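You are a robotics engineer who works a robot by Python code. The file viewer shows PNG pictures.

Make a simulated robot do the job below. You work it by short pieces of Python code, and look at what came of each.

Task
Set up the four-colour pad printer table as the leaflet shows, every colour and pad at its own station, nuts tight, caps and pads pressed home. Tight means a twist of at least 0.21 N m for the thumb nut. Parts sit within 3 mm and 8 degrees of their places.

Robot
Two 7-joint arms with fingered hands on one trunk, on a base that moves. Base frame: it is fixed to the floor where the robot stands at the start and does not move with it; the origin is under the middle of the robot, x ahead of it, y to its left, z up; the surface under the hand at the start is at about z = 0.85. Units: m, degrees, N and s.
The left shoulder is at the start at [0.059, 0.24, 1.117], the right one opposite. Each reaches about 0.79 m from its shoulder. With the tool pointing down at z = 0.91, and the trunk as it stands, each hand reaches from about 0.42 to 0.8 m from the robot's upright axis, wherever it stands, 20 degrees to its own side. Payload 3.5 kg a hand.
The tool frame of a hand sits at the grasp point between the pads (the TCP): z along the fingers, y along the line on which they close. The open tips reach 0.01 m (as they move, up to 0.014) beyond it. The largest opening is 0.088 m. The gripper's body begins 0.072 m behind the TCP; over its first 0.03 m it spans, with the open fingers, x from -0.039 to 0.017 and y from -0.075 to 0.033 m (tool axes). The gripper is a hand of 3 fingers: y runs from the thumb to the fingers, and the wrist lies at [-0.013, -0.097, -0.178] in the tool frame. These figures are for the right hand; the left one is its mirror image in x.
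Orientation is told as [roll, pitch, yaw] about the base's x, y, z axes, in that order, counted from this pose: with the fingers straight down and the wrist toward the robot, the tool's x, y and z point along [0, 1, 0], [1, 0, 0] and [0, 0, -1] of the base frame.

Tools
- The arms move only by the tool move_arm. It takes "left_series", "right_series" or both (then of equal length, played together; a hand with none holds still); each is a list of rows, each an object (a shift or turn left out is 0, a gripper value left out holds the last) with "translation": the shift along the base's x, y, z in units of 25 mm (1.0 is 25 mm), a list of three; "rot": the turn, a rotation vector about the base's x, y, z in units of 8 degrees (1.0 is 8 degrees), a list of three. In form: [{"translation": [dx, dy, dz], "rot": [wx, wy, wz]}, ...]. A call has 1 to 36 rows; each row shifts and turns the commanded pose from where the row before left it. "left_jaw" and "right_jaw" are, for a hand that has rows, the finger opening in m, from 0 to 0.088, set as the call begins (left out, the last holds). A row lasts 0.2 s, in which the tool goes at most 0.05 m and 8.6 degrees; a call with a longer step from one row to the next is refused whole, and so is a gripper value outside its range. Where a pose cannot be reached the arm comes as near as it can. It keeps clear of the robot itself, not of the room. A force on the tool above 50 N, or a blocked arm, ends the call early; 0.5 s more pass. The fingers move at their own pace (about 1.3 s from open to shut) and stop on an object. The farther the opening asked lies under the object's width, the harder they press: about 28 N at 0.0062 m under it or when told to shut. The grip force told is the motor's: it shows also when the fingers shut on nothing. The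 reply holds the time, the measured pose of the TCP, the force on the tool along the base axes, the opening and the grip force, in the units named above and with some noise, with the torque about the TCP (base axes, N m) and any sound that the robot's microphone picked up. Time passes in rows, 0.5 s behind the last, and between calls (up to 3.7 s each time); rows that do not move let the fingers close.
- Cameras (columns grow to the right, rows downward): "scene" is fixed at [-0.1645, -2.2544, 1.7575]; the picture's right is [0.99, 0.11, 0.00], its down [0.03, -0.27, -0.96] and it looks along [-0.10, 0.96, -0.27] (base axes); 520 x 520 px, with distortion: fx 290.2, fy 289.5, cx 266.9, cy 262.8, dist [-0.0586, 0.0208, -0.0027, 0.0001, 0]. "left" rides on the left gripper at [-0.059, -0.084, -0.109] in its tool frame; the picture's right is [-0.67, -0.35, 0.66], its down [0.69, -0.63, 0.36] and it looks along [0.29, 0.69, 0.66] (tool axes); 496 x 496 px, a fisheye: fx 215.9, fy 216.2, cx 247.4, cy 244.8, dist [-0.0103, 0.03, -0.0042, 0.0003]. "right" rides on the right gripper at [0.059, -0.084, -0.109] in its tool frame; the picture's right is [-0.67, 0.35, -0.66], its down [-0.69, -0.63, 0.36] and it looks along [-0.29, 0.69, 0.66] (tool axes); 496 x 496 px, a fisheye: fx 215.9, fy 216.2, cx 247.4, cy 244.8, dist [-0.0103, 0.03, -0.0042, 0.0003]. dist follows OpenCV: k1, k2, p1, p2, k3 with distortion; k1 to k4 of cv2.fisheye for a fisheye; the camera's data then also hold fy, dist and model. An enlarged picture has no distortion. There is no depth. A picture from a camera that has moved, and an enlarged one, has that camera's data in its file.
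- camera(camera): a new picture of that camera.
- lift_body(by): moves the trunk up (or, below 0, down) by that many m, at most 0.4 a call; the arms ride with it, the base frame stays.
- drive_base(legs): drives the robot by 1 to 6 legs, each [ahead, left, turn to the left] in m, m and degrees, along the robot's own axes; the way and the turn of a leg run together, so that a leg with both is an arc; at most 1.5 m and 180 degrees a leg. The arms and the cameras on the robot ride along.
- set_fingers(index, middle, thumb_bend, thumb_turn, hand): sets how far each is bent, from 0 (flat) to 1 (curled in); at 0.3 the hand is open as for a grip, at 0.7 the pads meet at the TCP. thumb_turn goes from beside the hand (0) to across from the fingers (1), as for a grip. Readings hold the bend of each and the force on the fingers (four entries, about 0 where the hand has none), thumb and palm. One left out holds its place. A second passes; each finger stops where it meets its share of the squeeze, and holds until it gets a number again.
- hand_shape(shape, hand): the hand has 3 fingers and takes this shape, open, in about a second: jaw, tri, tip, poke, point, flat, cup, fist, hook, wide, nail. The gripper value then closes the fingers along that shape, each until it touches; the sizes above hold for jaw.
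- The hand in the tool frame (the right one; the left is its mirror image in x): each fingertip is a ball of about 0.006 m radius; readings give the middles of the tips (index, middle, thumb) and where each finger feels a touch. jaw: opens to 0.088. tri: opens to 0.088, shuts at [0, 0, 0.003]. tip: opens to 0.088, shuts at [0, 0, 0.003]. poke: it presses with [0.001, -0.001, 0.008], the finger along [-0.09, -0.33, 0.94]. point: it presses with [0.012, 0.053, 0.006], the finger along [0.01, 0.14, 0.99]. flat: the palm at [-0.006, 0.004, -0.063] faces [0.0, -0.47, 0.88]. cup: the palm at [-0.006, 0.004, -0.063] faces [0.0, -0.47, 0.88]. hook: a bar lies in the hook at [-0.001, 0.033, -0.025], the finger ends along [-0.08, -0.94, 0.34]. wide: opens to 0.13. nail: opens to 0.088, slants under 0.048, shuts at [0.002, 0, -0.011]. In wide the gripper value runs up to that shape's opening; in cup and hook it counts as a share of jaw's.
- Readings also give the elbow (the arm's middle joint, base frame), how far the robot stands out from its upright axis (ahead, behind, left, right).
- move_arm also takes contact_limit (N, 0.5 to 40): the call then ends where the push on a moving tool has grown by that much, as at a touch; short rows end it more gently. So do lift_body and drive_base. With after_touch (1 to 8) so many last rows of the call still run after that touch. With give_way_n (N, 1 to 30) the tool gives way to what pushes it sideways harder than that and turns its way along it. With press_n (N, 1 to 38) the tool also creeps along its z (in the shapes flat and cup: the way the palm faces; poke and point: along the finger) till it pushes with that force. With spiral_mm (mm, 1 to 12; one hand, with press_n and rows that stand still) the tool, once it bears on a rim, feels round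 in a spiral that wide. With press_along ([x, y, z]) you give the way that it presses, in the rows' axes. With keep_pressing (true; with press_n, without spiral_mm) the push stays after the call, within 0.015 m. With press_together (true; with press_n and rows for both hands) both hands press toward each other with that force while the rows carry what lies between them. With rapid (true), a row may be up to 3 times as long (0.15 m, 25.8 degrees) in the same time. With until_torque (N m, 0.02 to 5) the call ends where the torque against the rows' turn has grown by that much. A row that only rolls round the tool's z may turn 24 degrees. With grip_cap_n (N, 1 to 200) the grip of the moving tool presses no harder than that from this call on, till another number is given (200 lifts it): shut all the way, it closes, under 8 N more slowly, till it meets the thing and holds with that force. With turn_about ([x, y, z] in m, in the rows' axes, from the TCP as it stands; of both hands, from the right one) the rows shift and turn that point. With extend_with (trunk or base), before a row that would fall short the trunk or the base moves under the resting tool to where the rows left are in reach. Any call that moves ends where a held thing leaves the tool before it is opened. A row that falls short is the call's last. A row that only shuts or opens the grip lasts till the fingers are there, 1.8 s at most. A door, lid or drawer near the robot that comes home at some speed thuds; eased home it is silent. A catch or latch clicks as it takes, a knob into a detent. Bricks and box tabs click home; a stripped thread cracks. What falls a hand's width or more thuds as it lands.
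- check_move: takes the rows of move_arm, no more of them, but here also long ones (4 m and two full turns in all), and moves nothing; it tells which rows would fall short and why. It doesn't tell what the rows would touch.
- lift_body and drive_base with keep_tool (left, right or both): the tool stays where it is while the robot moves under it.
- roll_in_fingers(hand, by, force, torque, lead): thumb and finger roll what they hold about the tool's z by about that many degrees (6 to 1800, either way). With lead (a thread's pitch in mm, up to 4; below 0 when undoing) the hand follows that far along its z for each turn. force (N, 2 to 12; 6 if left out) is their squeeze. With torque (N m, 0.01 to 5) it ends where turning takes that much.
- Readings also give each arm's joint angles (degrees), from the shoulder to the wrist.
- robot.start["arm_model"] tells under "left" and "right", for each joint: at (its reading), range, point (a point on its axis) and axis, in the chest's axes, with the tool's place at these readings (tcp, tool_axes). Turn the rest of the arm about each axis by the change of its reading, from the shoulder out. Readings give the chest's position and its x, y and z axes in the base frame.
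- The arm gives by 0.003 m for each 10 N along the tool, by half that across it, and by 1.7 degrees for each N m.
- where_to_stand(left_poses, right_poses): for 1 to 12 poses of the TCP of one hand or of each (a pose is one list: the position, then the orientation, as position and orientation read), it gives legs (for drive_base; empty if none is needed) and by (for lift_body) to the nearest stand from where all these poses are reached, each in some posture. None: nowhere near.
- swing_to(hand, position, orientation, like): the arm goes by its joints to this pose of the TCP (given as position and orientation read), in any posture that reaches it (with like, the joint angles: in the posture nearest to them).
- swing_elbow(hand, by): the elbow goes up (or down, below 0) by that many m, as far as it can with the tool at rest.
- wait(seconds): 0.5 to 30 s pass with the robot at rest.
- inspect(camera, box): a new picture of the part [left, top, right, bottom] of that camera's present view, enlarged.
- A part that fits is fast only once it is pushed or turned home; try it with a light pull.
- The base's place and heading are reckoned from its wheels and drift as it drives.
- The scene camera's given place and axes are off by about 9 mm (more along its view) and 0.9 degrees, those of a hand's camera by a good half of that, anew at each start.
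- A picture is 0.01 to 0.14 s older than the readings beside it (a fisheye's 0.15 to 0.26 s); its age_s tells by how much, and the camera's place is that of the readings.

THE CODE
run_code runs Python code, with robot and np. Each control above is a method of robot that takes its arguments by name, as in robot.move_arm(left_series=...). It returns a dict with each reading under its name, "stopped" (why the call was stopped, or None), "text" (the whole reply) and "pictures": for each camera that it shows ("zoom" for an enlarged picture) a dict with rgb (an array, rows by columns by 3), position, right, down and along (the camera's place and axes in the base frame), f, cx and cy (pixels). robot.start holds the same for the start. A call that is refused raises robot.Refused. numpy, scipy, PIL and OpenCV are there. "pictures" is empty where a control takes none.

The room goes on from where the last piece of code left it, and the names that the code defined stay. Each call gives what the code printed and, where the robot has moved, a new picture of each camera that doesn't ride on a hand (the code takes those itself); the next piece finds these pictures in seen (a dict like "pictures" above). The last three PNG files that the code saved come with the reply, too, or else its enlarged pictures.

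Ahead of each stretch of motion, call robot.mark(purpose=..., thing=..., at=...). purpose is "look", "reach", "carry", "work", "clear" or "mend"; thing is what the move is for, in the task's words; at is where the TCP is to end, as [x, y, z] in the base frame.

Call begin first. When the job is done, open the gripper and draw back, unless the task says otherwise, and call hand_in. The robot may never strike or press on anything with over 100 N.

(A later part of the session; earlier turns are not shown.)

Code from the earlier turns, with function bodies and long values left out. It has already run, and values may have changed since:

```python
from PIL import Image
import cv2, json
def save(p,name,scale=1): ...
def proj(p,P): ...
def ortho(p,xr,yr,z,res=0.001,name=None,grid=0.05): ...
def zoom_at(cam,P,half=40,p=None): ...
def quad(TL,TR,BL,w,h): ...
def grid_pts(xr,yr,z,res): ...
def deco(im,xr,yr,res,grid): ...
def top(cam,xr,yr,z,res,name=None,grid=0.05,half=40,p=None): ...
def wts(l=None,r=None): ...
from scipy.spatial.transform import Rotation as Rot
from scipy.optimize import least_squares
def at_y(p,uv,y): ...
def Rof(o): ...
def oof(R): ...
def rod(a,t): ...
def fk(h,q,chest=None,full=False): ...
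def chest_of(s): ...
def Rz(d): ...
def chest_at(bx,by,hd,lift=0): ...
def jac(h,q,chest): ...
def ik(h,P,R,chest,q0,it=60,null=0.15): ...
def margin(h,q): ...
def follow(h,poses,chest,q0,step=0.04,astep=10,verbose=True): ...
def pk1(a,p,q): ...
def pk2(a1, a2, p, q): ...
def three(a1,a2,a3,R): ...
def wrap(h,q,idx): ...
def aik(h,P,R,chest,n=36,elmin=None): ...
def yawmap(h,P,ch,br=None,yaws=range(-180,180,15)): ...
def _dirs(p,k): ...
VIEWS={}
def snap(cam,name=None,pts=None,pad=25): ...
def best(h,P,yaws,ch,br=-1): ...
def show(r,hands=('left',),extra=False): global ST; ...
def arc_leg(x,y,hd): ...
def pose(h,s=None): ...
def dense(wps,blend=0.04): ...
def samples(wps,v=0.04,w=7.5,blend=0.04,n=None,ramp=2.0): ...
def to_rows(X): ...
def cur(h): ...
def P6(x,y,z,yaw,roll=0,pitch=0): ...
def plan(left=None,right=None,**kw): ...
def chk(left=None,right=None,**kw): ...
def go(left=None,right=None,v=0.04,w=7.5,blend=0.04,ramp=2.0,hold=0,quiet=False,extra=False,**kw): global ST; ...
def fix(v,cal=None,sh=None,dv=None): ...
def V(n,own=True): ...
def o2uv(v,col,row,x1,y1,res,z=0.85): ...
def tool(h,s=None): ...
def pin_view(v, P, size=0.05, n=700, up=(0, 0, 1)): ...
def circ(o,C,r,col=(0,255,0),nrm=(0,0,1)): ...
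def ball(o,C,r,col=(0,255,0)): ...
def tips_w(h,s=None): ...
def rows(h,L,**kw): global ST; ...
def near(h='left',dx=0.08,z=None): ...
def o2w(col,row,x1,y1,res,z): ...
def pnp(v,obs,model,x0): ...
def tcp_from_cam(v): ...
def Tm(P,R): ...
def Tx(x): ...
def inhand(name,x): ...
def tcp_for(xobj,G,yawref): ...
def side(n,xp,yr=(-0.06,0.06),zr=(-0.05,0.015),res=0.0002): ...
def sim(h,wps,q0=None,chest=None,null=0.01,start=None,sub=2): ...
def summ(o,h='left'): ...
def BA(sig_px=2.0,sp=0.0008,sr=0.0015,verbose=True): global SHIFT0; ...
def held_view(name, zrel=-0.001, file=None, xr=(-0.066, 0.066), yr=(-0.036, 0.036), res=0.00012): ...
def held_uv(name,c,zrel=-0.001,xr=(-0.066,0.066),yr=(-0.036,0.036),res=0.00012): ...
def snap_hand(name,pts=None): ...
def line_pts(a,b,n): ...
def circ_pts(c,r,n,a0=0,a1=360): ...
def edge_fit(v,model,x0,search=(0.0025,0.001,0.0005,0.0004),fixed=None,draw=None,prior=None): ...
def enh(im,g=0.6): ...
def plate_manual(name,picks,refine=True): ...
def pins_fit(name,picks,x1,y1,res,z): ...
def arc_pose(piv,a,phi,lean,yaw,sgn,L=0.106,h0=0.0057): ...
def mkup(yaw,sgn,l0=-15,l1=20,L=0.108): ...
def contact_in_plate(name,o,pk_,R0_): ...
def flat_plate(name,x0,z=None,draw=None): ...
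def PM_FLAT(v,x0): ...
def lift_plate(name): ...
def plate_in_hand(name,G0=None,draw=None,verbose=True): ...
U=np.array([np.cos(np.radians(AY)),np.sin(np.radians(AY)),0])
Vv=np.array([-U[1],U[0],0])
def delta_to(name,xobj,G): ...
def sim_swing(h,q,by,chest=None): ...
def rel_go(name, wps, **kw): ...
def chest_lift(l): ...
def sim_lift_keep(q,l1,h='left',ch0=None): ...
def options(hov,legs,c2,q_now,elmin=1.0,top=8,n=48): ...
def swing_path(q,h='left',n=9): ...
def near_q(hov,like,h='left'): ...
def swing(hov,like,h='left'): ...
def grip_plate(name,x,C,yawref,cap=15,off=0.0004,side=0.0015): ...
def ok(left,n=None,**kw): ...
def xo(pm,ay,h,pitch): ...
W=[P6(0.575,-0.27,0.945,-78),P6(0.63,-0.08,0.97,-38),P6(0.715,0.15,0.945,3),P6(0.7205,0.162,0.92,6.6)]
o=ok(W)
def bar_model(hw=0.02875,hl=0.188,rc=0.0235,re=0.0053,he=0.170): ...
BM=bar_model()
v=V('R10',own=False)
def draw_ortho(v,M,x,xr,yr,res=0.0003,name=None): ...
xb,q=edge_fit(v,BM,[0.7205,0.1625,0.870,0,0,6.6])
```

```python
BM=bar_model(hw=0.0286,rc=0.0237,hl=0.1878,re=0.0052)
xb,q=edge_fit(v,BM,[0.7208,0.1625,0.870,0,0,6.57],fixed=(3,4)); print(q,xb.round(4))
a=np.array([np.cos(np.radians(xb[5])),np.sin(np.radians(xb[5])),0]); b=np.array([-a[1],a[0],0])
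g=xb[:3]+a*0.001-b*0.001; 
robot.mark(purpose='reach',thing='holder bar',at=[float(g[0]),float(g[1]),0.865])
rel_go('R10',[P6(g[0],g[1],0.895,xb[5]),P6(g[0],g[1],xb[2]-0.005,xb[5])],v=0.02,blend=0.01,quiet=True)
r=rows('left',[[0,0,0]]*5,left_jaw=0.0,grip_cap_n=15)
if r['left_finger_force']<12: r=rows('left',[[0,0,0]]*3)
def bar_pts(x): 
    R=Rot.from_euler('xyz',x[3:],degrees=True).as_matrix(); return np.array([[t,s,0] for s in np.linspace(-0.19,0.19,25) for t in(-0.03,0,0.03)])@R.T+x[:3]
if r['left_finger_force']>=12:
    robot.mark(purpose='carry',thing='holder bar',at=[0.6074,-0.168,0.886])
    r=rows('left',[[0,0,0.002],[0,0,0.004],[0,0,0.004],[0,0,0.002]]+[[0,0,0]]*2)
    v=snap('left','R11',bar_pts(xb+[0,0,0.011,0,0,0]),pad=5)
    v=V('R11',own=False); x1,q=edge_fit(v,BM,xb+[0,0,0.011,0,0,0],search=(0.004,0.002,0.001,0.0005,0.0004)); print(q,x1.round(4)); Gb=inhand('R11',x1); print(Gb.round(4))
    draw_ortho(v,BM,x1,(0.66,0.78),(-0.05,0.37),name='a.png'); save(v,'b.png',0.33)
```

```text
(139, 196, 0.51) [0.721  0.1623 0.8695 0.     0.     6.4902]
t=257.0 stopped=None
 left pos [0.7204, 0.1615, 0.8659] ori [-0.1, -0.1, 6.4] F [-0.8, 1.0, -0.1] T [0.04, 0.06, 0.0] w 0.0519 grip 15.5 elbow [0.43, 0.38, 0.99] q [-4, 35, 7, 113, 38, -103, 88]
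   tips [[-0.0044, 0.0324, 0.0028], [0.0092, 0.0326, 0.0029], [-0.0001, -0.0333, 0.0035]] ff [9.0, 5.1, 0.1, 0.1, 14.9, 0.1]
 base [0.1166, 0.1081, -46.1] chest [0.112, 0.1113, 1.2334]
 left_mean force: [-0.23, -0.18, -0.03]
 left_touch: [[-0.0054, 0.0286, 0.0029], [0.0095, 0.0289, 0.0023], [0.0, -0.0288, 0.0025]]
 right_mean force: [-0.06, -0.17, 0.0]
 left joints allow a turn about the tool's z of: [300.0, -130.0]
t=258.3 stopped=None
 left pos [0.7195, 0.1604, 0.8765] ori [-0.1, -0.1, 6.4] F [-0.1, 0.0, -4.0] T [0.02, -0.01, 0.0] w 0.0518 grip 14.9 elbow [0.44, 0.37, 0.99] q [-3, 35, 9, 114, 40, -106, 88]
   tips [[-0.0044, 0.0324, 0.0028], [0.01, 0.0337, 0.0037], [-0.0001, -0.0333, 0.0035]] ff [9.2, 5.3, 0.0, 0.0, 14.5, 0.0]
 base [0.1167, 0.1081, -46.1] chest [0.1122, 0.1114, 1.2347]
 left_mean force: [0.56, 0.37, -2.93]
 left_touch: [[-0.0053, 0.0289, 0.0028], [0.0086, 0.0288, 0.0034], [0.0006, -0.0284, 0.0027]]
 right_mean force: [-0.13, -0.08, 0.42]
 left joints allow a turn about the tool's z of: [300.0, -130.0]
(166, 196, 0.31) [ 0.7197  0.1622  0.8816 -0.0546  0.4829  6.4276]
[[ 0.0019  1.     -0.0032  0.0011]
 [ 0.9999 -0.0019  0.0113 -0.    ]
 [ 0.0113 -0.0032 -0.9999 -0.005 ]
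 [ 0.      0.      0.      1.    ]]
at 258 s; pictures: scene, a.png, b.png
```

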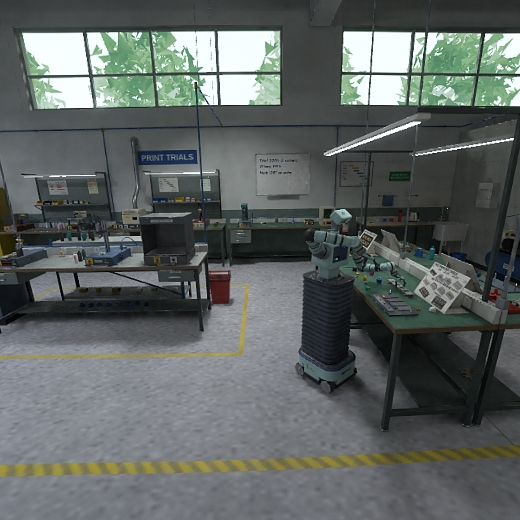

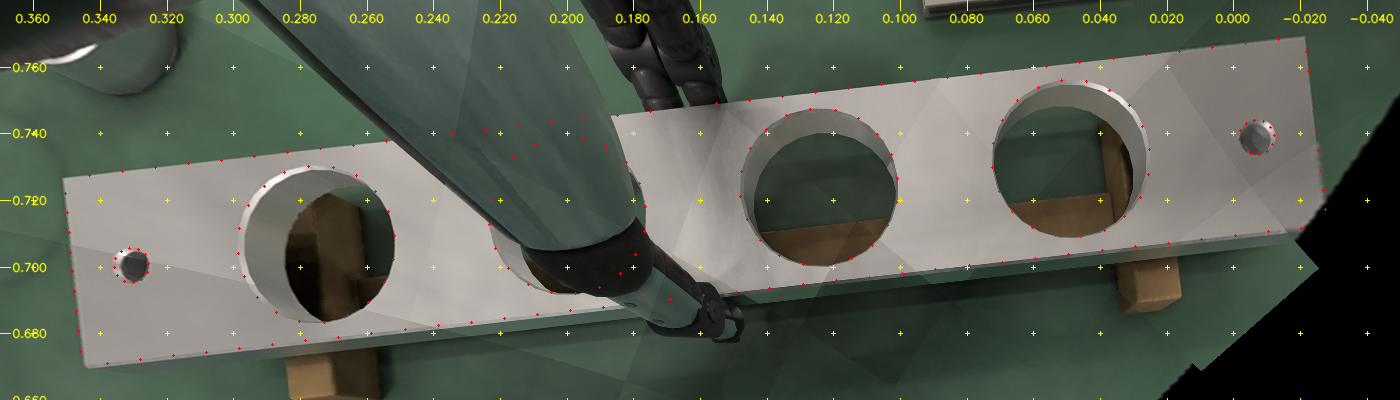

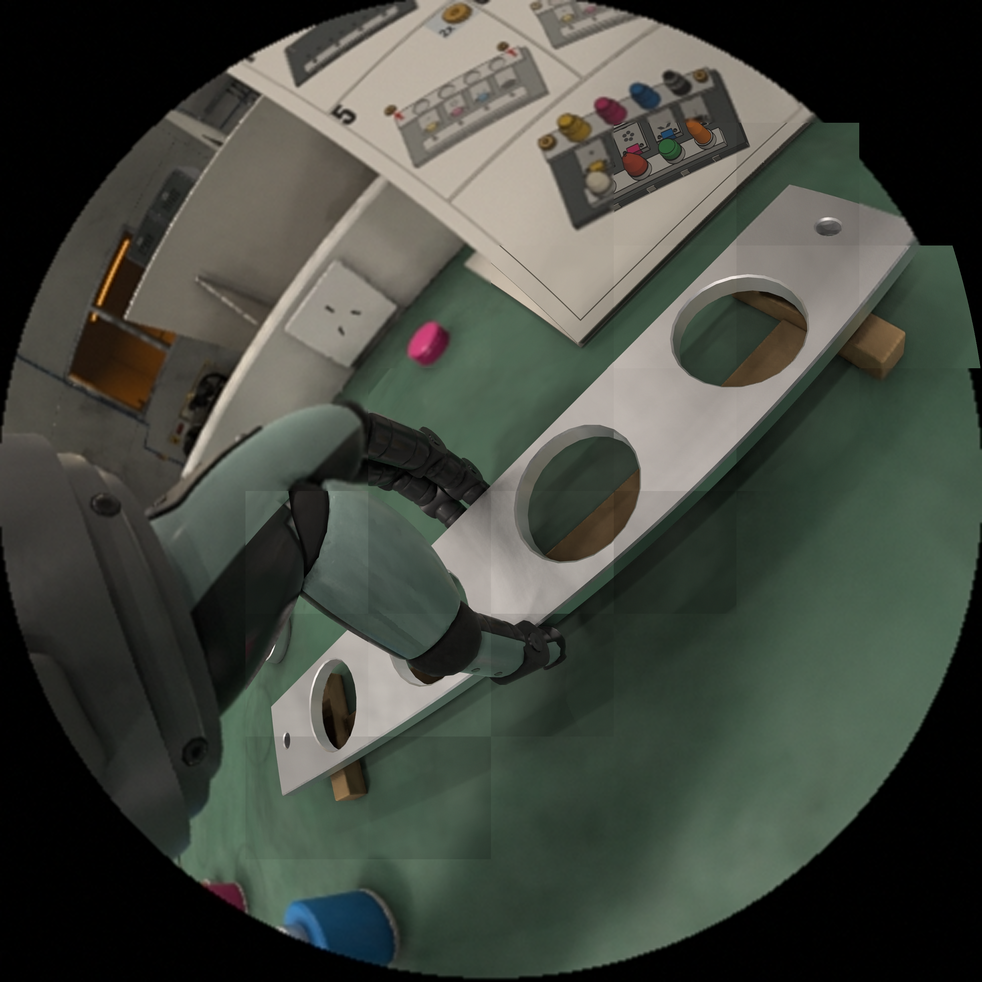

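```python
sl=np.array([0.5877,0.001,0.9095]); sr=np.array([0.627,-0.3375,0.9095]); sc=(sl+sr)/2
h=sc+np.array(U)[:3]*0.033 if len(U)==3 else None
print(U,Vv,h)
W=[P6(0.712,0.14,0.905,6.5),P6(0.685,0.02,0.926,6.6),P6(h[0],h[1],0.9245,6.7)]
o=ok(W,v=0.02); print(o); print(summ(sim('left',W)))
if o[0]:
    go(W,v=0.02,blend=0.05,hold=2,extra=True)
    P,R=tool('left'); T=Tm(P,R)@Gb; x0=np.r_[T[:3,3],Rot.from_matrix(T[:3,:3]).as_euler('xyz',degrees=True)]
    snap('left','R12',np.vstack([bar_pts(x0),[sl,sr,sl-[0,0,0.04],sr-[0,0,0.04]]]),pad=8)
    v=V('R12',own=False); x2,q=edge_fit(v,BM,x0,search=(0.004,0.002,0.001,0.0005,0.0004)); print(q,x2.round(4)); Gb2=inhand('R12',x2); print(Gb2.round(4))
    draw_ortho(v,BM,x2,(0.56,0.70),(-0.38,0.04),name='a.png')
    oL=pin_view(v,sl-[0,0,0.01],0.07,700); oR=pin_view(v,sr-[0,0,0.01],0.07,700)
    Image.fromarray(np.hstack([enh(oL['rgb'],0.8),enh(oR['rgb'],0.8)])).save('b.png')
```

```text
[0.99333258 0.1152839  0.        ] [-0.1152839   0.99333258  0.        ] [ 0.64012998 -0.16444563  0.9095    ]
(True, 'every row is in reach')
minmarg 27 err 0.000 maxdq 5 elbow min [0.46 0.24 0.97] end q [  41.    6.  -14.   82.   27. -130.  114.] elbow [0.45 0.09 1.01]
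t=262.9 stopped=None
 left pos [0.6405, -0.1645, 0.926] ori [0.0, 0.3, 6.4] F [-0.4, -0.1, -2.9] T [0.02, -0.02, 0.0] w 0.0519 grip 14.8 elbow [0.46, 0.1, 1.01] q [40, 6, -14, 83, 28, -131, 115]
   tips [[-0.0038, 0.0315, 0.0029], [0.0095, 0.0317, 0.0027], [-0.0001, -0.0333, 0.0035]] ff [9.1, 5.7, 0.1, 0.0, 14.7, 0.1]
 base [0.1167, 0.1081, -46.1] chest [0.1125, 0.1098, 1.2338]
 left_mean force: [0.1, -0.39, -3.38]
 left_touch: [[-0.0033, 0.0289, 0.0029], [0.0092, 0.0294, 0.003], [0.0002, -0.0285, 0.0028]]
 right_mean force: [-0.12, -0.2, -0.18]
 left joints allow a turn about the tool's z of: [170.0, -60.0]
(125, 196, 0.36) [ 0.6404 -0.1637  0.9305  0.3407 -0.208   7.6018]
[[ 0.0216  0.9997 -0.0072  0.0012]
 [ 0.9997 -0.0216 -0.0075 -0.0008]
 [-0.0077 -0.007  -0.9999 -0.0046]
 [ 0.      0.      0.      1.    ]]
at 263 s; pictures: scene, a.png, b.png
```

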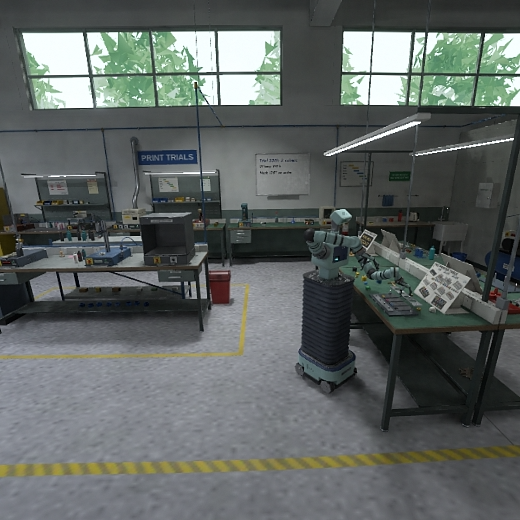

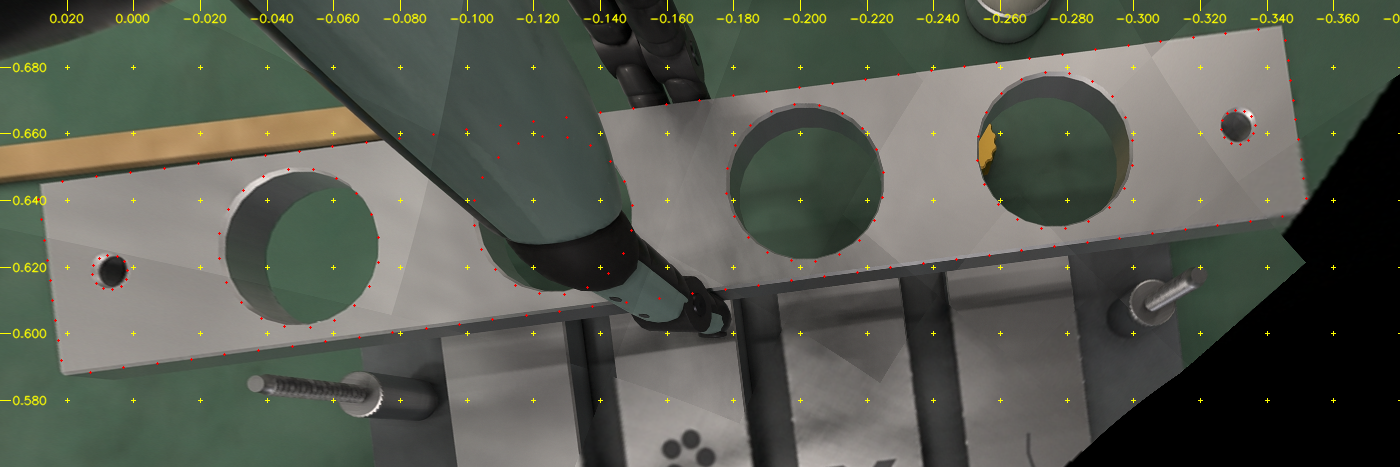

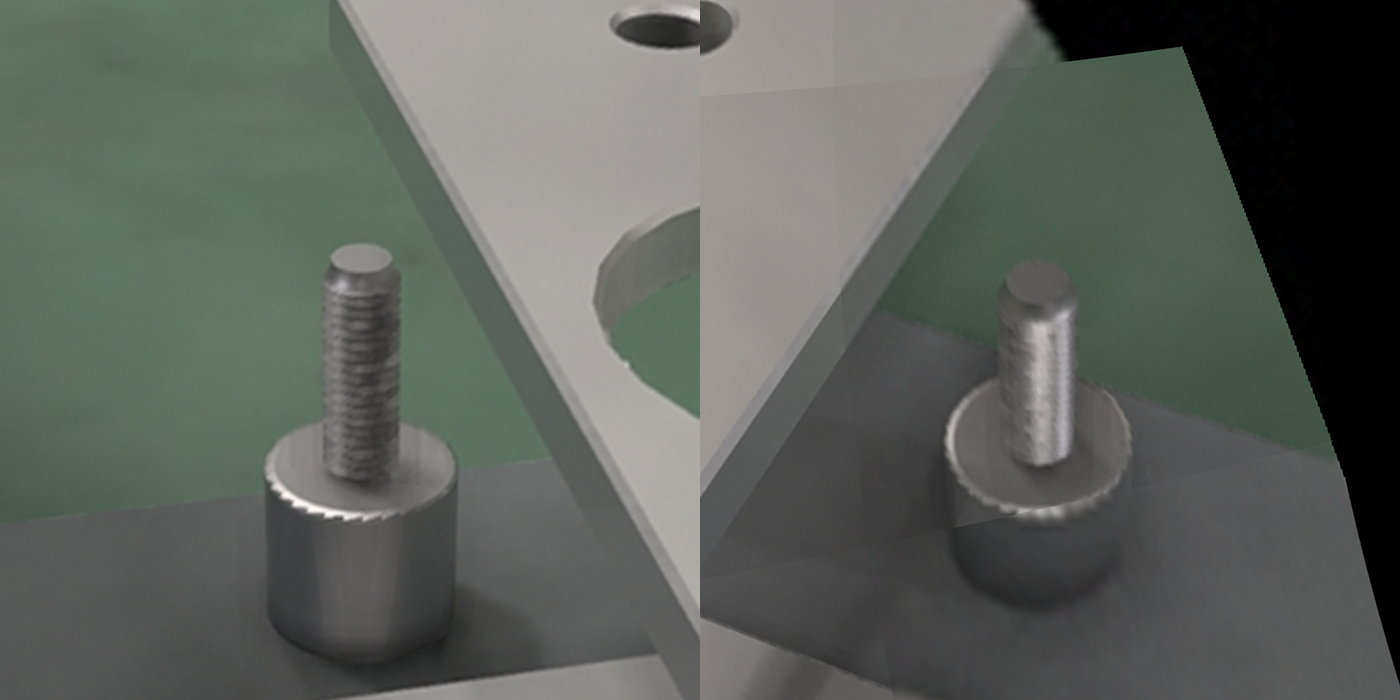

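```python
def cyl_model(parts,cam):
    # parts: list of (radius, z, t0, t1, n) arcs measured from the direction toward the camera
    M=[]
    for r_,z,t0,t1,n in parts:
        for t in np.radians(np.linspace(t0,t1,n))+cam:
            d=np.array([np.cos(t),np.sin(t),0]); M.append((r_*d+[0,0,z],d))
    return M
def at_z(o,px,z):
    d=o['along']+(px[0]-o['cx'])/o['f']*o['right']+(px[1]-o['cy'])/o['f']*o['down']; return o['position']+d*(z-o['position'][2])/d[2]
obs=[(oL,0,'top',(361,258)),(oL,0,'col',(361,466)),(oR,1,'top',(338,282)),(oR,1,'col',(338,441))]
def f(y):
    e=[]
    for o_,i,k,px in obs:
        Pp=np.array([y[2*i],y[2*i+1],y[4] if k=='top' else y[5]]); e+=list(proj(o_,Pp[None])[0]-px)
    # lowest point of each collar's foot (front rim)
    for o_,i,px in[(oL,0,(361,661)),(oR,1,(336,609))]:
        c=np.array([y[2*i],y[2*i+1],y[6]]); d=o_['position']-c; d[2]=0; d/=np.linalg.norm(d); e.append(proj(o_,(c+d*0.010)[None])[0][1]-px[1])
    e.append((np.hypot(y[0]-y[2],y[1]-y[3])-0.34)/0.0001)
    return e
s=least_squares(f,[*sl[:2],*sr[:2],0.9095,0.883,0.8667],x_scale=0.001); print(s.x.round(4),np.round(s.fun,1))
y=s.x; SL=np.array([y[0],y[1],y[4]]); SR=np.array([y[2],y[3],y[4]]); print('yaw',np.degrees(np.arctan2(SR[0]-SL[0],SL[1]-SR[1])), 'mid',(SL+SR)/2)
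for o_,S in((oL,SL),(oR,SR)):
    dist=np.linalg.norm(S-[0,0,0.02]-o_['position']); print('px per mm',o_['f']/dist/1000)
oHL=pin_view(v,x2[:3]+Rz(x2[5])@[0,0.17,0],0.03,600); oHR=pin_view(v,x2[:3]+Rz(x2[5])@[0,-0.17,0],0.03,600)
Rb=Rot.from_euler('xyz',x2[3:],degrees=True).as_matrix()
for o_,sg in((oHL,1),(oHR,-1)):
    for t in np.linspace(0,6.28,24):
        q=proj(o_,(x2[:3]+Rb@[0.0052*np.cos(t),sg*0.17+0.0052*np.sin(t),0])[None])[0]; cv2.circle(o_['rgb'],(int(q[0]),int(q[1])),2,(255,0,0),-1)
Image.fromarray(np.hstack([oHL['rgb'],oHR['rgb']])).save('a.png')
```

```text
[ 0.5889  0.0011  0.6278 -0.3366  0.9097  0.8854  0.8682] [ 0.3  0.7 -0.3  0.6 -0.5 -0.8  0.6 -0.8 -1.   1.6  0. ]
yaw 6.580962968299333 mid [ 0.6083536  -0.16776736  0.90971682]
px per mm 9.80901556882725
px per mm 9.622369064648417
at 263 s; pictures: a.png
```

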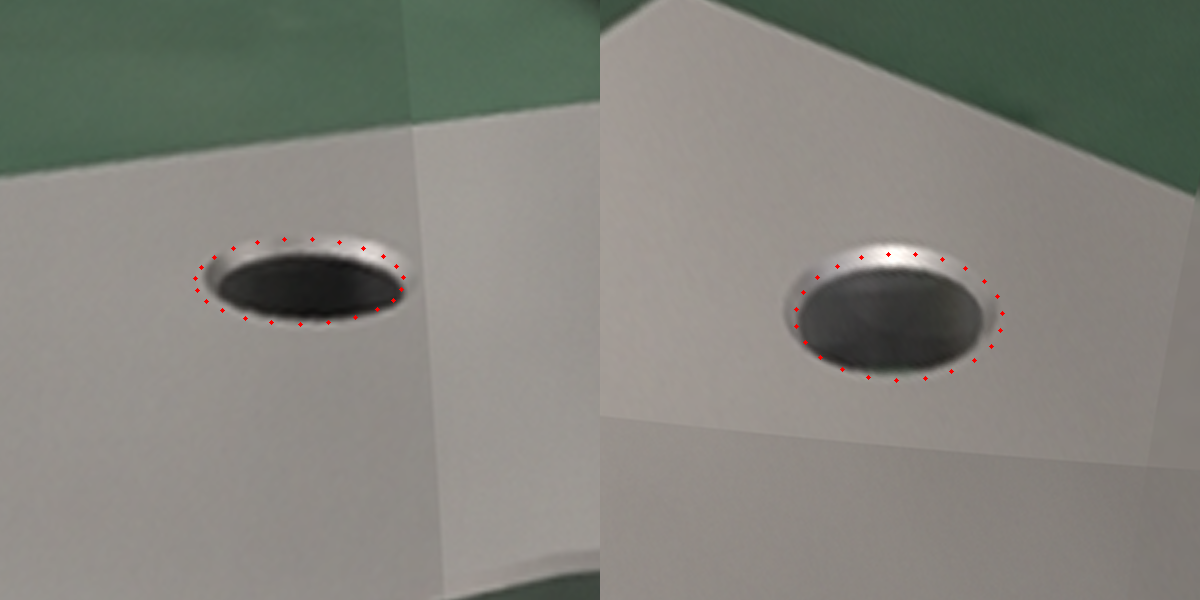

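```python
def on_plane(o,px,x):
    R=Rot.from_euler('xyz',x[3:],degrees=True).as_matrix(); n=R[:,2]
    d=o['along']+(px[0]-o['cx'])/o['f']*o['right']+(px[1]-o['cy'])/o['f']*o['down']; return o['position']+d*((x[:3]-o['position'])@n)/(d@n)
HL=on_plane(oHL,(310,277),x2); HR=on_plane(oHR,(292,309),x2); print(HL,HR,np.linalg.norm(HL-HR),np.degrees(np.arctan2(HR[0]-HL[0],HL[1]-HR[1])))
BM=bar_model(hw=0.0286,rc=0.0237,hl=0.1878,re=0.0055)
x2b=x2.copy(); x2b[:3]=(HL+HR)/2; x2b[5]=np.degrees(np.arctan2(HR[0]-HL[0],HL[1]-HR[1]))
x2c,q=edge_fit(v,BM,x2b,search=(0.0006,0.0004,0.0003)); print(q,x2b.round(4),x2c.round(4))
Gb2=inhand('R12',x2b)
d=delta_to('R12',np.r_[(SL+SR)[:2]/2,0.9097+0.004+0.008,0,0,6.58],Gb2); print(d.round(4))
```

```text
[0.61852516 0.00514579 0.93149356] [ 0.6635274  -0.33234697  0.92946904] 0.3404859279914937 7.595177670348952
(165, 196, 0.33) [ 0.641  -0.1636  0.9305  0.3407 -0.208   7.5952] [ 0.6411 -0.1636  0.9305  0.3516  1.12    7.6125]
[-0.0327 -0.0042 -0.0088 -0.3637  0.1644 -1.0158]
at 263 s; pictures: none, as the robot has not moved
```

```python
d[4]=0.0; d[3]=-0.33
def split(d,w): return [(np.array(d)*k).tolist() for k in w]
L=[np.r_[d[:2]*k,d[2]*kz,d[3:]*k].tolist() for k,kz in zip((0.2,0.35,0.3,0.15),(0.15,0.3,0.35,0.2))]+[[0,0,0]]*2
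r=rows('left',L)
P,R=tool('left'); T=Tm(P,R)@Gb2; x0=np.r_[T[:3,3],Rot.from_matrix(T[:3,:3]).as_euler('xyz',degrees=True)]
tabs=np.array([[0.526+0.01,-0.1395,0.877]])+np.outer([1,0,-1,-2],Vv)*0.076
snap('left','R13',np.vstack([bar_pts(x0),tabs+U*0.03]),pad=8)
v=V('R13',own=False); x3,q=edge_fit(v,BM,x0,search=(0.002,0.001,0.0005,0.0003)); print(q,x3.round(4)); Gb3=inhand('R13',x3); print(Gb3.round(4))
i1=ortho(V('R12',own=False),(0.53,0.63),(-0.36,0.02),0.8767,res=0.0003,grid=0.02); i2=ortho(v,(0.53,0.63),(-0.36,0.02),0.8767,res=0.0003,grid=0.02)
i3=draw_ortho(v,BM,x3,(0.55,0.67),(-0.36,0.02))
Image.fromarray(np.vstack([i1,i2,i3])).save('a.png')
```

```text
t=264.3 stopped=None
 left pos [0.6069, -0.1694, 0.9149] ori [0.0, 0.3, 6.0] F [-0.2, -0.2, -2.9] T [0.01, -0.01, -0.02] w 0.0517 grip 14.7 elbow [0.43, 0.09, 1.0] q [37, 2, -16, 86, 26, -133, 117]
   tips [[-0.0038, 0.0315, 0.0029], [0.0095, 0.0317, 0.0027], [0.0013, -0.0322, 0.0029]] ff [9.1, 6.2, 0.0, 0.0, 15.3, 0.0]
 base [0.1167, 0.1081, -46.1] chest [0.1124, 0.1096, 1.2338]
 left_mean force: [-0.13, -0.21, -3.14]
 left_touch: [[-0.0042, 0.0287, 0.0026], [0.0089, 0.0288, 0.0025], [0.0007, -0.029, 0.0027]]
 right_mean force: [-0.31, -0.18, 0.21]
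 left joints allow a turn about the tool's z of: [190.0, -40.0]
(71, 196, 0.63) [ 0.6073 -0.1676  0.9197  0.2799  0.6353  6.5171]
[[ 0.0114  0.9999 -0.008   0.0015]
 [ 0.9999 -0.0113  0.0061 -0.0017]
 [ 0.006  -0.0081 -0.9999 -0.0044]
 [ 0.      0.      0.      1.    ]]
at 264 s; pictures: scene, a.png
```

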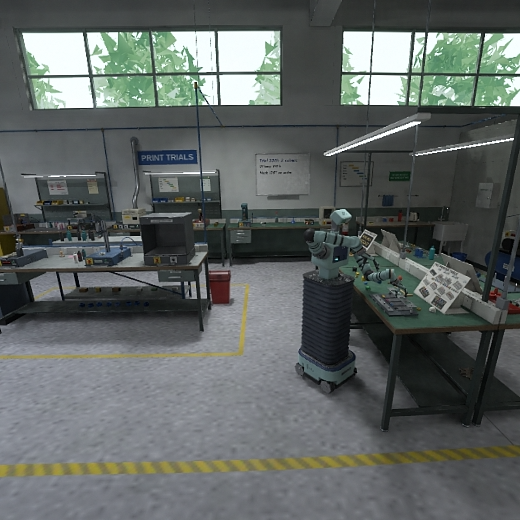

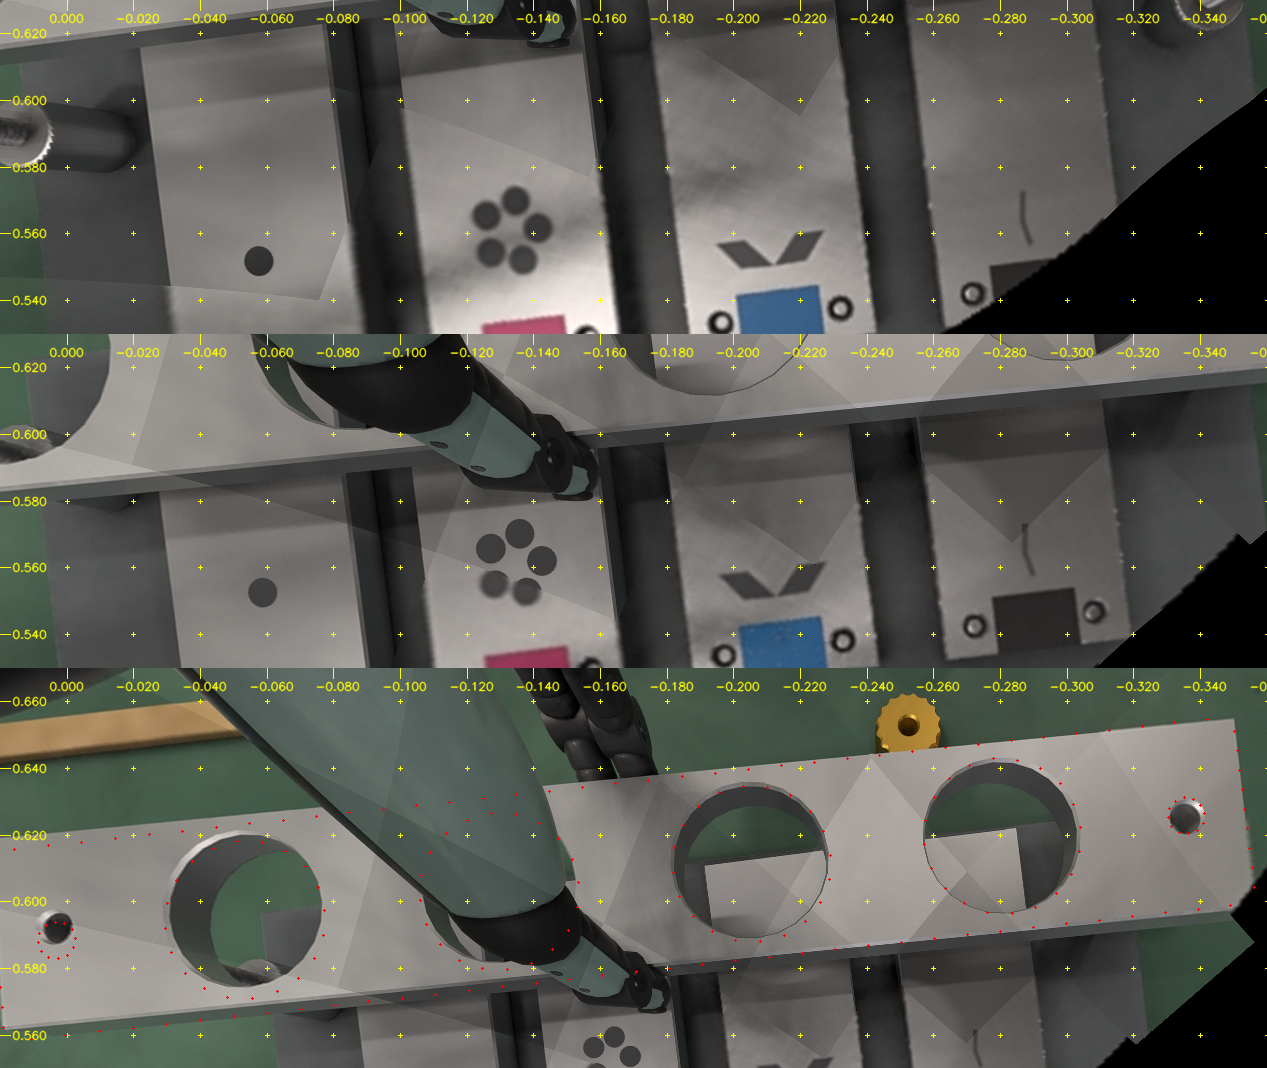

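```python
def bar_fit(name,x0):
    v=V(name,own=False); best=None
    for dy in(0,-0.6,0.6,-1.2,1.2):
        for dr in (0,):
            x,q=edge_fit(v,BM,np.array(x0)+[0,0,0,dr,0,dy],search=(0.003,0.0015,0.0008,0.0004,0.0003))
            if best is None or q[0]>best[1][0]: best=(x,q)
    x,q=best; R=Rot.from_euler('xyz',x[3:],degrees=True).as_matrix()
    print(name,q,x.round(4),'holes(bottom)',(x[:3]+R@[0,0.17,-0.008]).round(4),(x[:3]+R@[0,-0.17,-0.008]).round(4)); return x
def register(nA,nB,patches,z,res=0.0002,half=0.012):
    # shift of things in view B against view A at the patches
    out=[]
    for c in patches:
        A=ortho(V(nA,own=False),(c[0]-half,c[0]+half),(c[1]-half,c[1]+half),z,res=res,grid=0); m=0.004
        B=ortho(V(nB,own=False),(c[0]-half-m,c[0]+half+m),(c[1]-half-m,c[1]+half+m),z,res=res,grid=0)
        g=lambda I:(lambda Y:Y-cv2.GaussianBlur(Y,(0,0),12))(cv2.GaussianBlur(I.astype(np.float32).mean(2),(0,0),2))
        S=cv2.matchTemplate(g(B),g(A),cv2.TM_CCOEFF_NORMED); i,j=np.unravel_index(S.argmax(),S.shape)
        out.append((m-i*res,m-j*res,S.max()))
    return np.array(out)
x3=bar_fit('R13',x0); Gb3=inhand('R13',x3); print(Gb3.round(4))
print(register('R12','R13',[(0.552,-0.0575),(0.561,-0.133),(0.552,-0.211),(0.534,-0.196),(0.565,-0.287)],0.8767).round(4))
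draw_ortho(V('R13',own=False),BM,x3,(0.55,0.67),(-0.36,0.03),name='a.png'); print(SL,SR)
```

```text
R13 (124, 196, 0.35) [ 0.6083 -0.167   0.9198  0.169  -0.042   5.665 ] holes(bottom) [0.5915 0.0022 0.9123] [ 0.6251 -0.3361  0.9113]
[[-0.0036  1.     -0.0062  0.002 ]
 [ 1.      0.0035 -0.0058 -0.0007]
 [-0.0058 -0.0062 -1.     -0.0045]
 [ 0.      0.      0.      1.    ]]
[[ 0.0008 -0.0012  0.9806]
 [ 0.0004 -0.0012  0.911 ]
 [ 0.0008 -0.0008  0.9502]
 [ 0.0006 -0.0008  0.934 ]
 [-0.0002 -0.0008  0.5991]]
[0.58887029 0.00111339 0.90971682] [ 0.62783691 -0.33664812  0.90971682]
at 264 s; pictures: a.png
```

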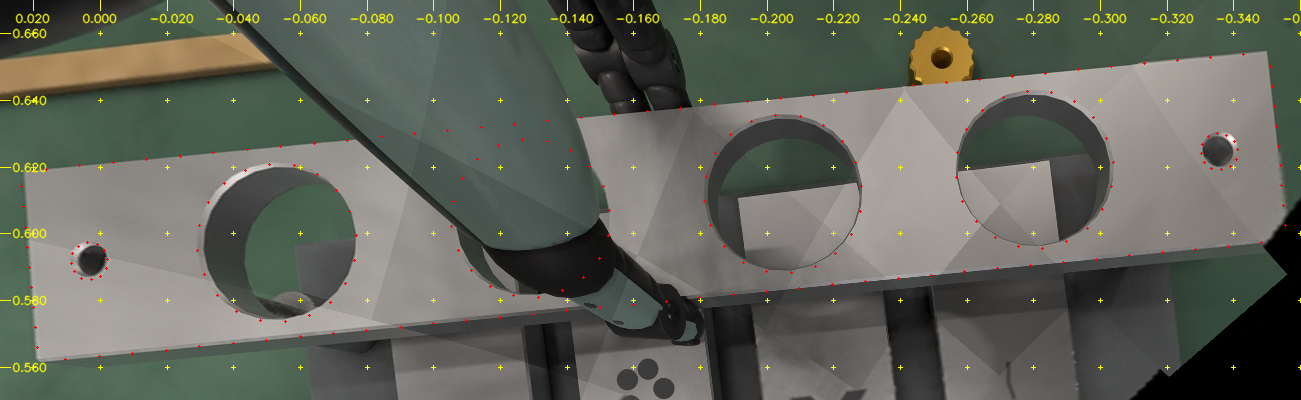

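```python
r=robot.wait(seconds=0.5); show(r,extra=True)
snap('left','R14',np.vstack([bar_pts(x3),tabs+U*0.03]),pad=5)
x4=bar_fit('R14',x3); Gb4=inhand('R14',x4); print(Gb4.round(4))
print(register('R12','R14',[(0.552,-0.0575),(0.561,-0.133),(0.552,-0.211),(0.534,-0.196),(0.565,-0.287)],0.8767).round(4))
im=draw_ortho(V('R14',own=False),BM,x4,(0.55,0.67),(-0.36,0.03),name='a.png')
```

```text
t=264.8 stopped=None
 left pos [0.6068, -0.1694, 0.915] ori [0.0, 0.3, 6.0] F [-0.2, 0.6, -2.8] T [0.03, 0.0, 0.01] w 0.0521 grip 15.3 elbow [0.43, 0.09, 1.0] q [37, 2, -16, 86, 26, -133, 117]
   tips [[-0.0038, 0.0315, 0.0029], [0.0095, 0.0317, 0.0027], [-0.0003, -0.0335, 0.0027]] ff [9.3, 5.7, 0.1, 0.1, 14.9, 0.0]
 base [0.1167, 0.1081, -46.1] chest [0.1123, 0.1097, 1.2338]
 left_mean force: [-0.18, 0.19, -3.12]
 left_touch: [[-0.0044, 0.0285, 0.0028], [0.009, 0.0293, 0.0016], [0.0003, -0.0289, 0.003]]
 right_mean force: [0.04, 0.06, 0.02]
R14 (126, 196, 0.33) [ 0.6081 -0.1674  0.92   -0.0759 -0.0561  6.297 ] holes(bottom) [0.5895 0.0016 0.9117] [ 0.6268 -0.3364  0.9122]
[[ 0.0076  1.     -0.0022  0.0017]
 [ 1.     -0.0076 -0.0064 -0.0007]
 [-0.0064 -0.0021 -1.     -0.0045]
 [ 0.      0.      0.      1.    ]]
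[[ 0.0006 -0.001   0.9792]
 [ 0.0004 -0.001   0.9121]
 [ 0.0008 -0.0008  0.9533]
 [ 0.0004 -0.0008  0.9358]
 [-0.0002 -0.0008  0.6279]]
at 265 s; pictures: scene, a.png
```

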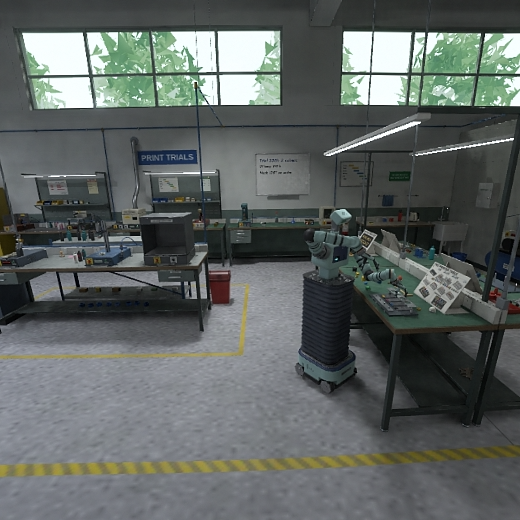

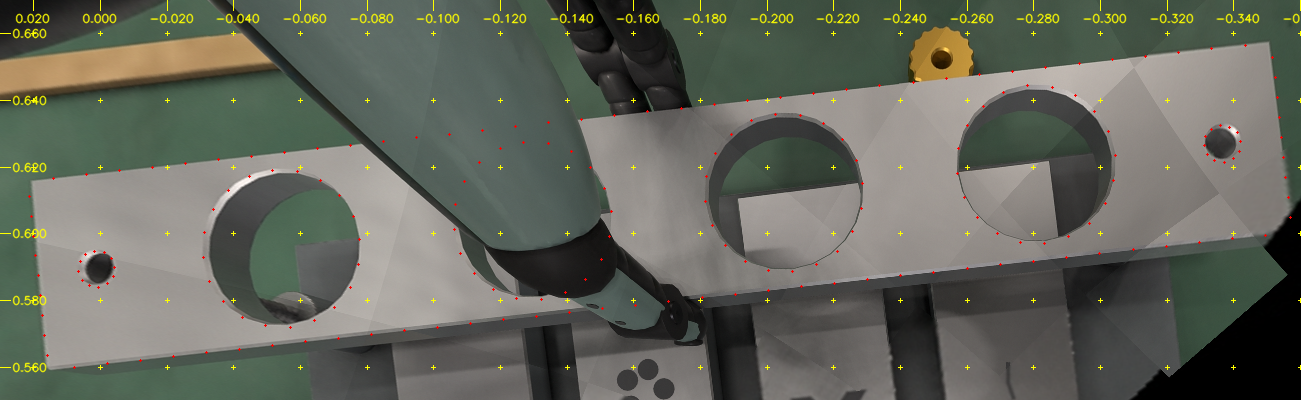

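```python
robot.mark(purpose='carry',thing='holder bar',at=[0.6076,-0.17,0.888])
L=[[0.0004,-0.0005,-0.0003,0,0,0.15],[0.0002,-0.0002,-0.0007,0,0,0.15]]+[[0,0,-0.0012]]*5+[[0,0,0]]*2
r=rows('left',L,contact_limit=3)
snap('left','R15',np.vstack([bar_pts(x4-[0,0,0.007,0,0,0]),tabs+U*0.03]),pad=5)
x5=bar_fit('R15',x4-[0,0,0.006,0,0,0]); Gb5=inhand('R15',x5); print(Gb5.round(4))
v=V('R15',own=False)
oHL=pin_view(v,x5[:3]+Rz(x5[5])@[0,0.17,0],0.05,600); oHR=pin_view(v,x5[:3]+Rz(x5[5])@[0,-0.17,0],0.05,600)
Image.fromarray(np.hstack([oHL['rgb'],oHR['rgb']])).save('a.png')
```

```text
t=266.8 stopped=None
 left pos [0.6084, -0.1702, 0.9096] ori [-0.4, 0.3, 5.9] F [0.7, -0.4, -2.6] T [0.0, 0.02, 0.01] w 0.0521 grip 15.0 elbow [0.44, 0.1, 1.0] q [37, 3, -16, 85, 25, -132, 117]
   tips [[-0.0031, 0.0318, 0.0034], [0.0095, 0.0317, 0.0027], [-0.0003, -0.0335, 0.0027]] ff [9.1, 5.8, 0.0, 0.2, 14.8, 0.0]
 base [0.1167, 0.1081, -46.1] chest [0.1123, 0.1097, 1.2338]
 left_mean force: [0.13, 0.34, -3.28]
 left_touch: [[-0.0036, 0.0289, 0.0024], [0.0087, 0.0292, 0.0029], [0.0001, -0.0295, 0.003]]
 right_mean force: [0.02, 0.27, -0.23]
 left joints allow a turn about the tool's z of: [190.0, -50.0]
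R15 (169, 196, 0.31) [ 0.6068 -0.1688  0.9139  0.7229  1.3081  6.4678] holes(bottom) [0.5875 0.0001 0.9081] [ 0.6257 -0.3377  0.9038]
[[ 0.0082  0.9998 -0.0207  0.0015]
 [ 0.9998 -0.0078  0.0176 -0.    ]
 [ 0.0174 -0.0208 -0.9996 -0.0046]
 [ 0.      0.      0.      1.    ]]
at 267 s; pictures: scene, a.png
```

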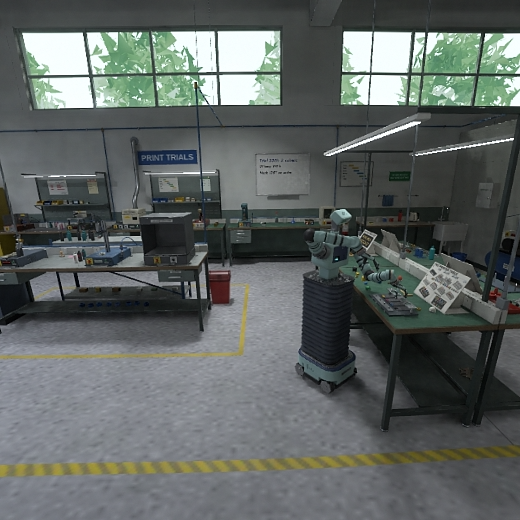

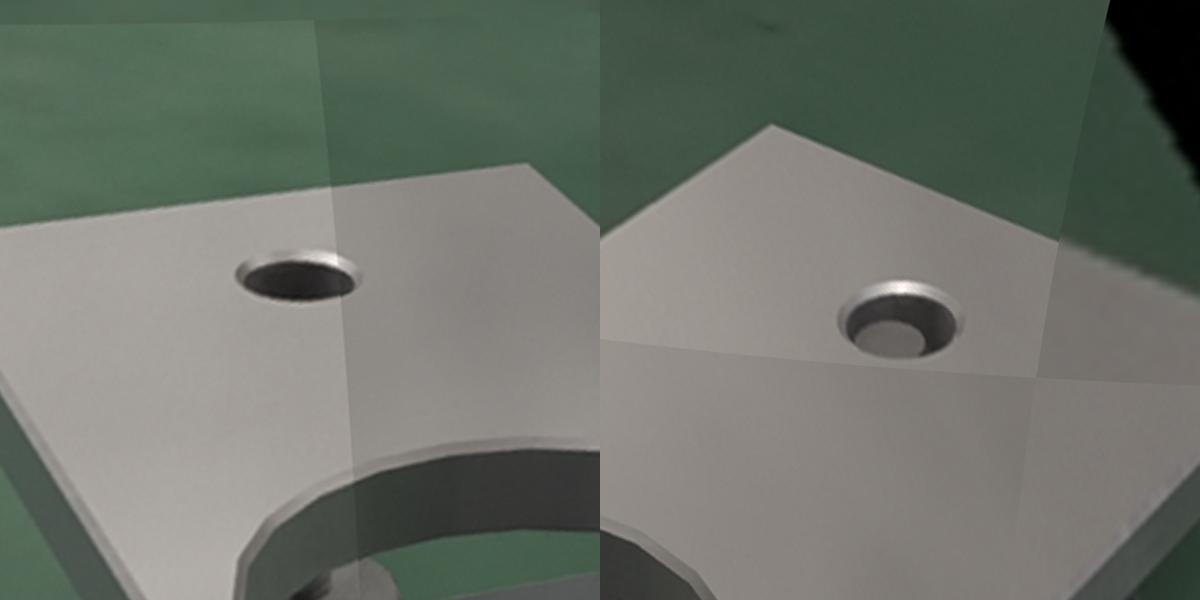

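```python
sh=register('R12','R15',[(0.552,-0.0575),(0.561,-0.133),(0.552,-0.211),(0.534,-0.196),(0.565,-0.287)],0.8767); print(sh.round(4))
print(SL[:2]+sh[0,:2],SR[:2]+sh[3,:2])
o=pin_view(v,SL-[0,0,0.01],0.09,900)
for z in (0.9097,0.8854):
    for t in np.linspace(0,6.28,24):
        rr=0.004 if z>0.9 else 0.010
        q=proj(o,np.array([[SL[0]+sh[0,0]+rr*np.cos(t),SL[1]+sh[0,1]+rr*np.sin(t),z]]))[0]; cv2.circle(o['rgb'],(int(q[0]),int(q[1])),1,(255,0,0),-1)
Image.fromarray(enh(o['rgb'],0.8)).save('a.png')
```

```text
[[-0.0018  0.      0.9854]
 [-0.002  -0.0004  0.9139]
 [-0.0014 -0.0004  0.9516]
 [-0.0018 -0.0004  0.9379]
 [-0.0022 -0.0004  0.6508]]
[0.58707029 0.00111339] [ 0.62603691 -0.33704812]
at 267 s; pictures: a.png
```

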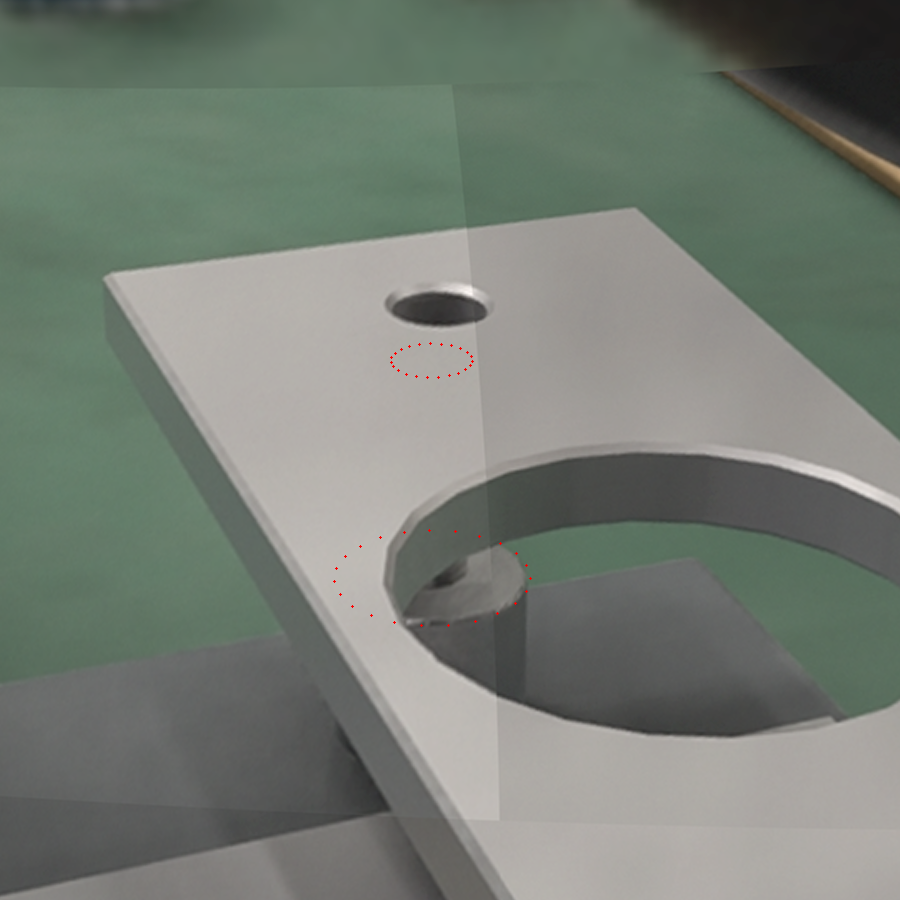

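```python
L=[[-0.0004,0.0005,-0.0003,0,0,0.2],[-0.0002,0.0003,-0.0008,0,0,0.15]]+[[0,0,-0.0015,-0.1,0,0]]*3+[[0,0,0]]*2
r=rows('left',L,contact_limit=3)
snap('left','R16',np.vstack([bar_pts(x5-[0,0,0.005,0,0,0]),tabs+U*0.03]),pad=5)
x6=bar_fit('R16',x5-[0,0,0.005,0.4,0,0]); Gb6=inhand('R16',x6); print(Gb6.round(4))
v=V('R16',own=False)
oHL=pin_view(v,x6[:3]+Rz(x6[5])@[0,0.17,0],0.05,600); oHR=pin_view(v,x6[:3]+Rz(x6[5])@[0,-0.17,0],0.05,600)
Image.fromarray(np.hstack([oHL['rgb'],oHR['rgb']])).save('a.png')
```

```text
t=268.4 stopped=None
 left pos [0.6073, -0.1707, 0.905] ori [-0.3, 0.3, 6.5] F [0.1, -0.1, -3.3] T [-0.01, 0.02, -0.04] w 0.0521 grip 14.7 elbow [0.43, 0.1, 1.0] q [37, 3, -17, 85, 25, -131, 117]
   tips [[-0.0031, 0.0318, 0.0034], [0.0095, 0.0317, 0.0027], [-0.0003, -0.0335, 0.0027]] ff [9.0, 5.9, 0.0, 0.0, 14.8, 0.0]
 base [0.1167, 0.1081, -46.1] chest [0.1123, 0.1097, 1.2338]
 left_mean force: [0.48, 0.05, -2.87]
 left_touch: [[-0.0041, 0.0291, 0.0036], [0.0093, 0.0293, 0.0026], [0.0001, -0.0286, 0.0027]]
 right_mean force: [0.16, -0.17, -0.2]
 left joints allow a turn about the tool's z of: [190.0, -50.0]
R16 (127, 196, 0.45) [ 0.6078 -0.1685  0.9099  0.2568  0.0163  6.7544] holes(bottom) [0.5878 0.0004 0.9027] [ 0.6278 -0.3373  0.9012]
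[[ 0.0063  0.9999 -0.0113  0.0016]
 [ 1.     -0.0063 -0.0055 -0.0007]
 [-0.0056 -0.0112 -0.9999 -0.0045]
 [ 0.      0.      0.      1.    ]]
at 268 s; pictures: scene, a.png
```

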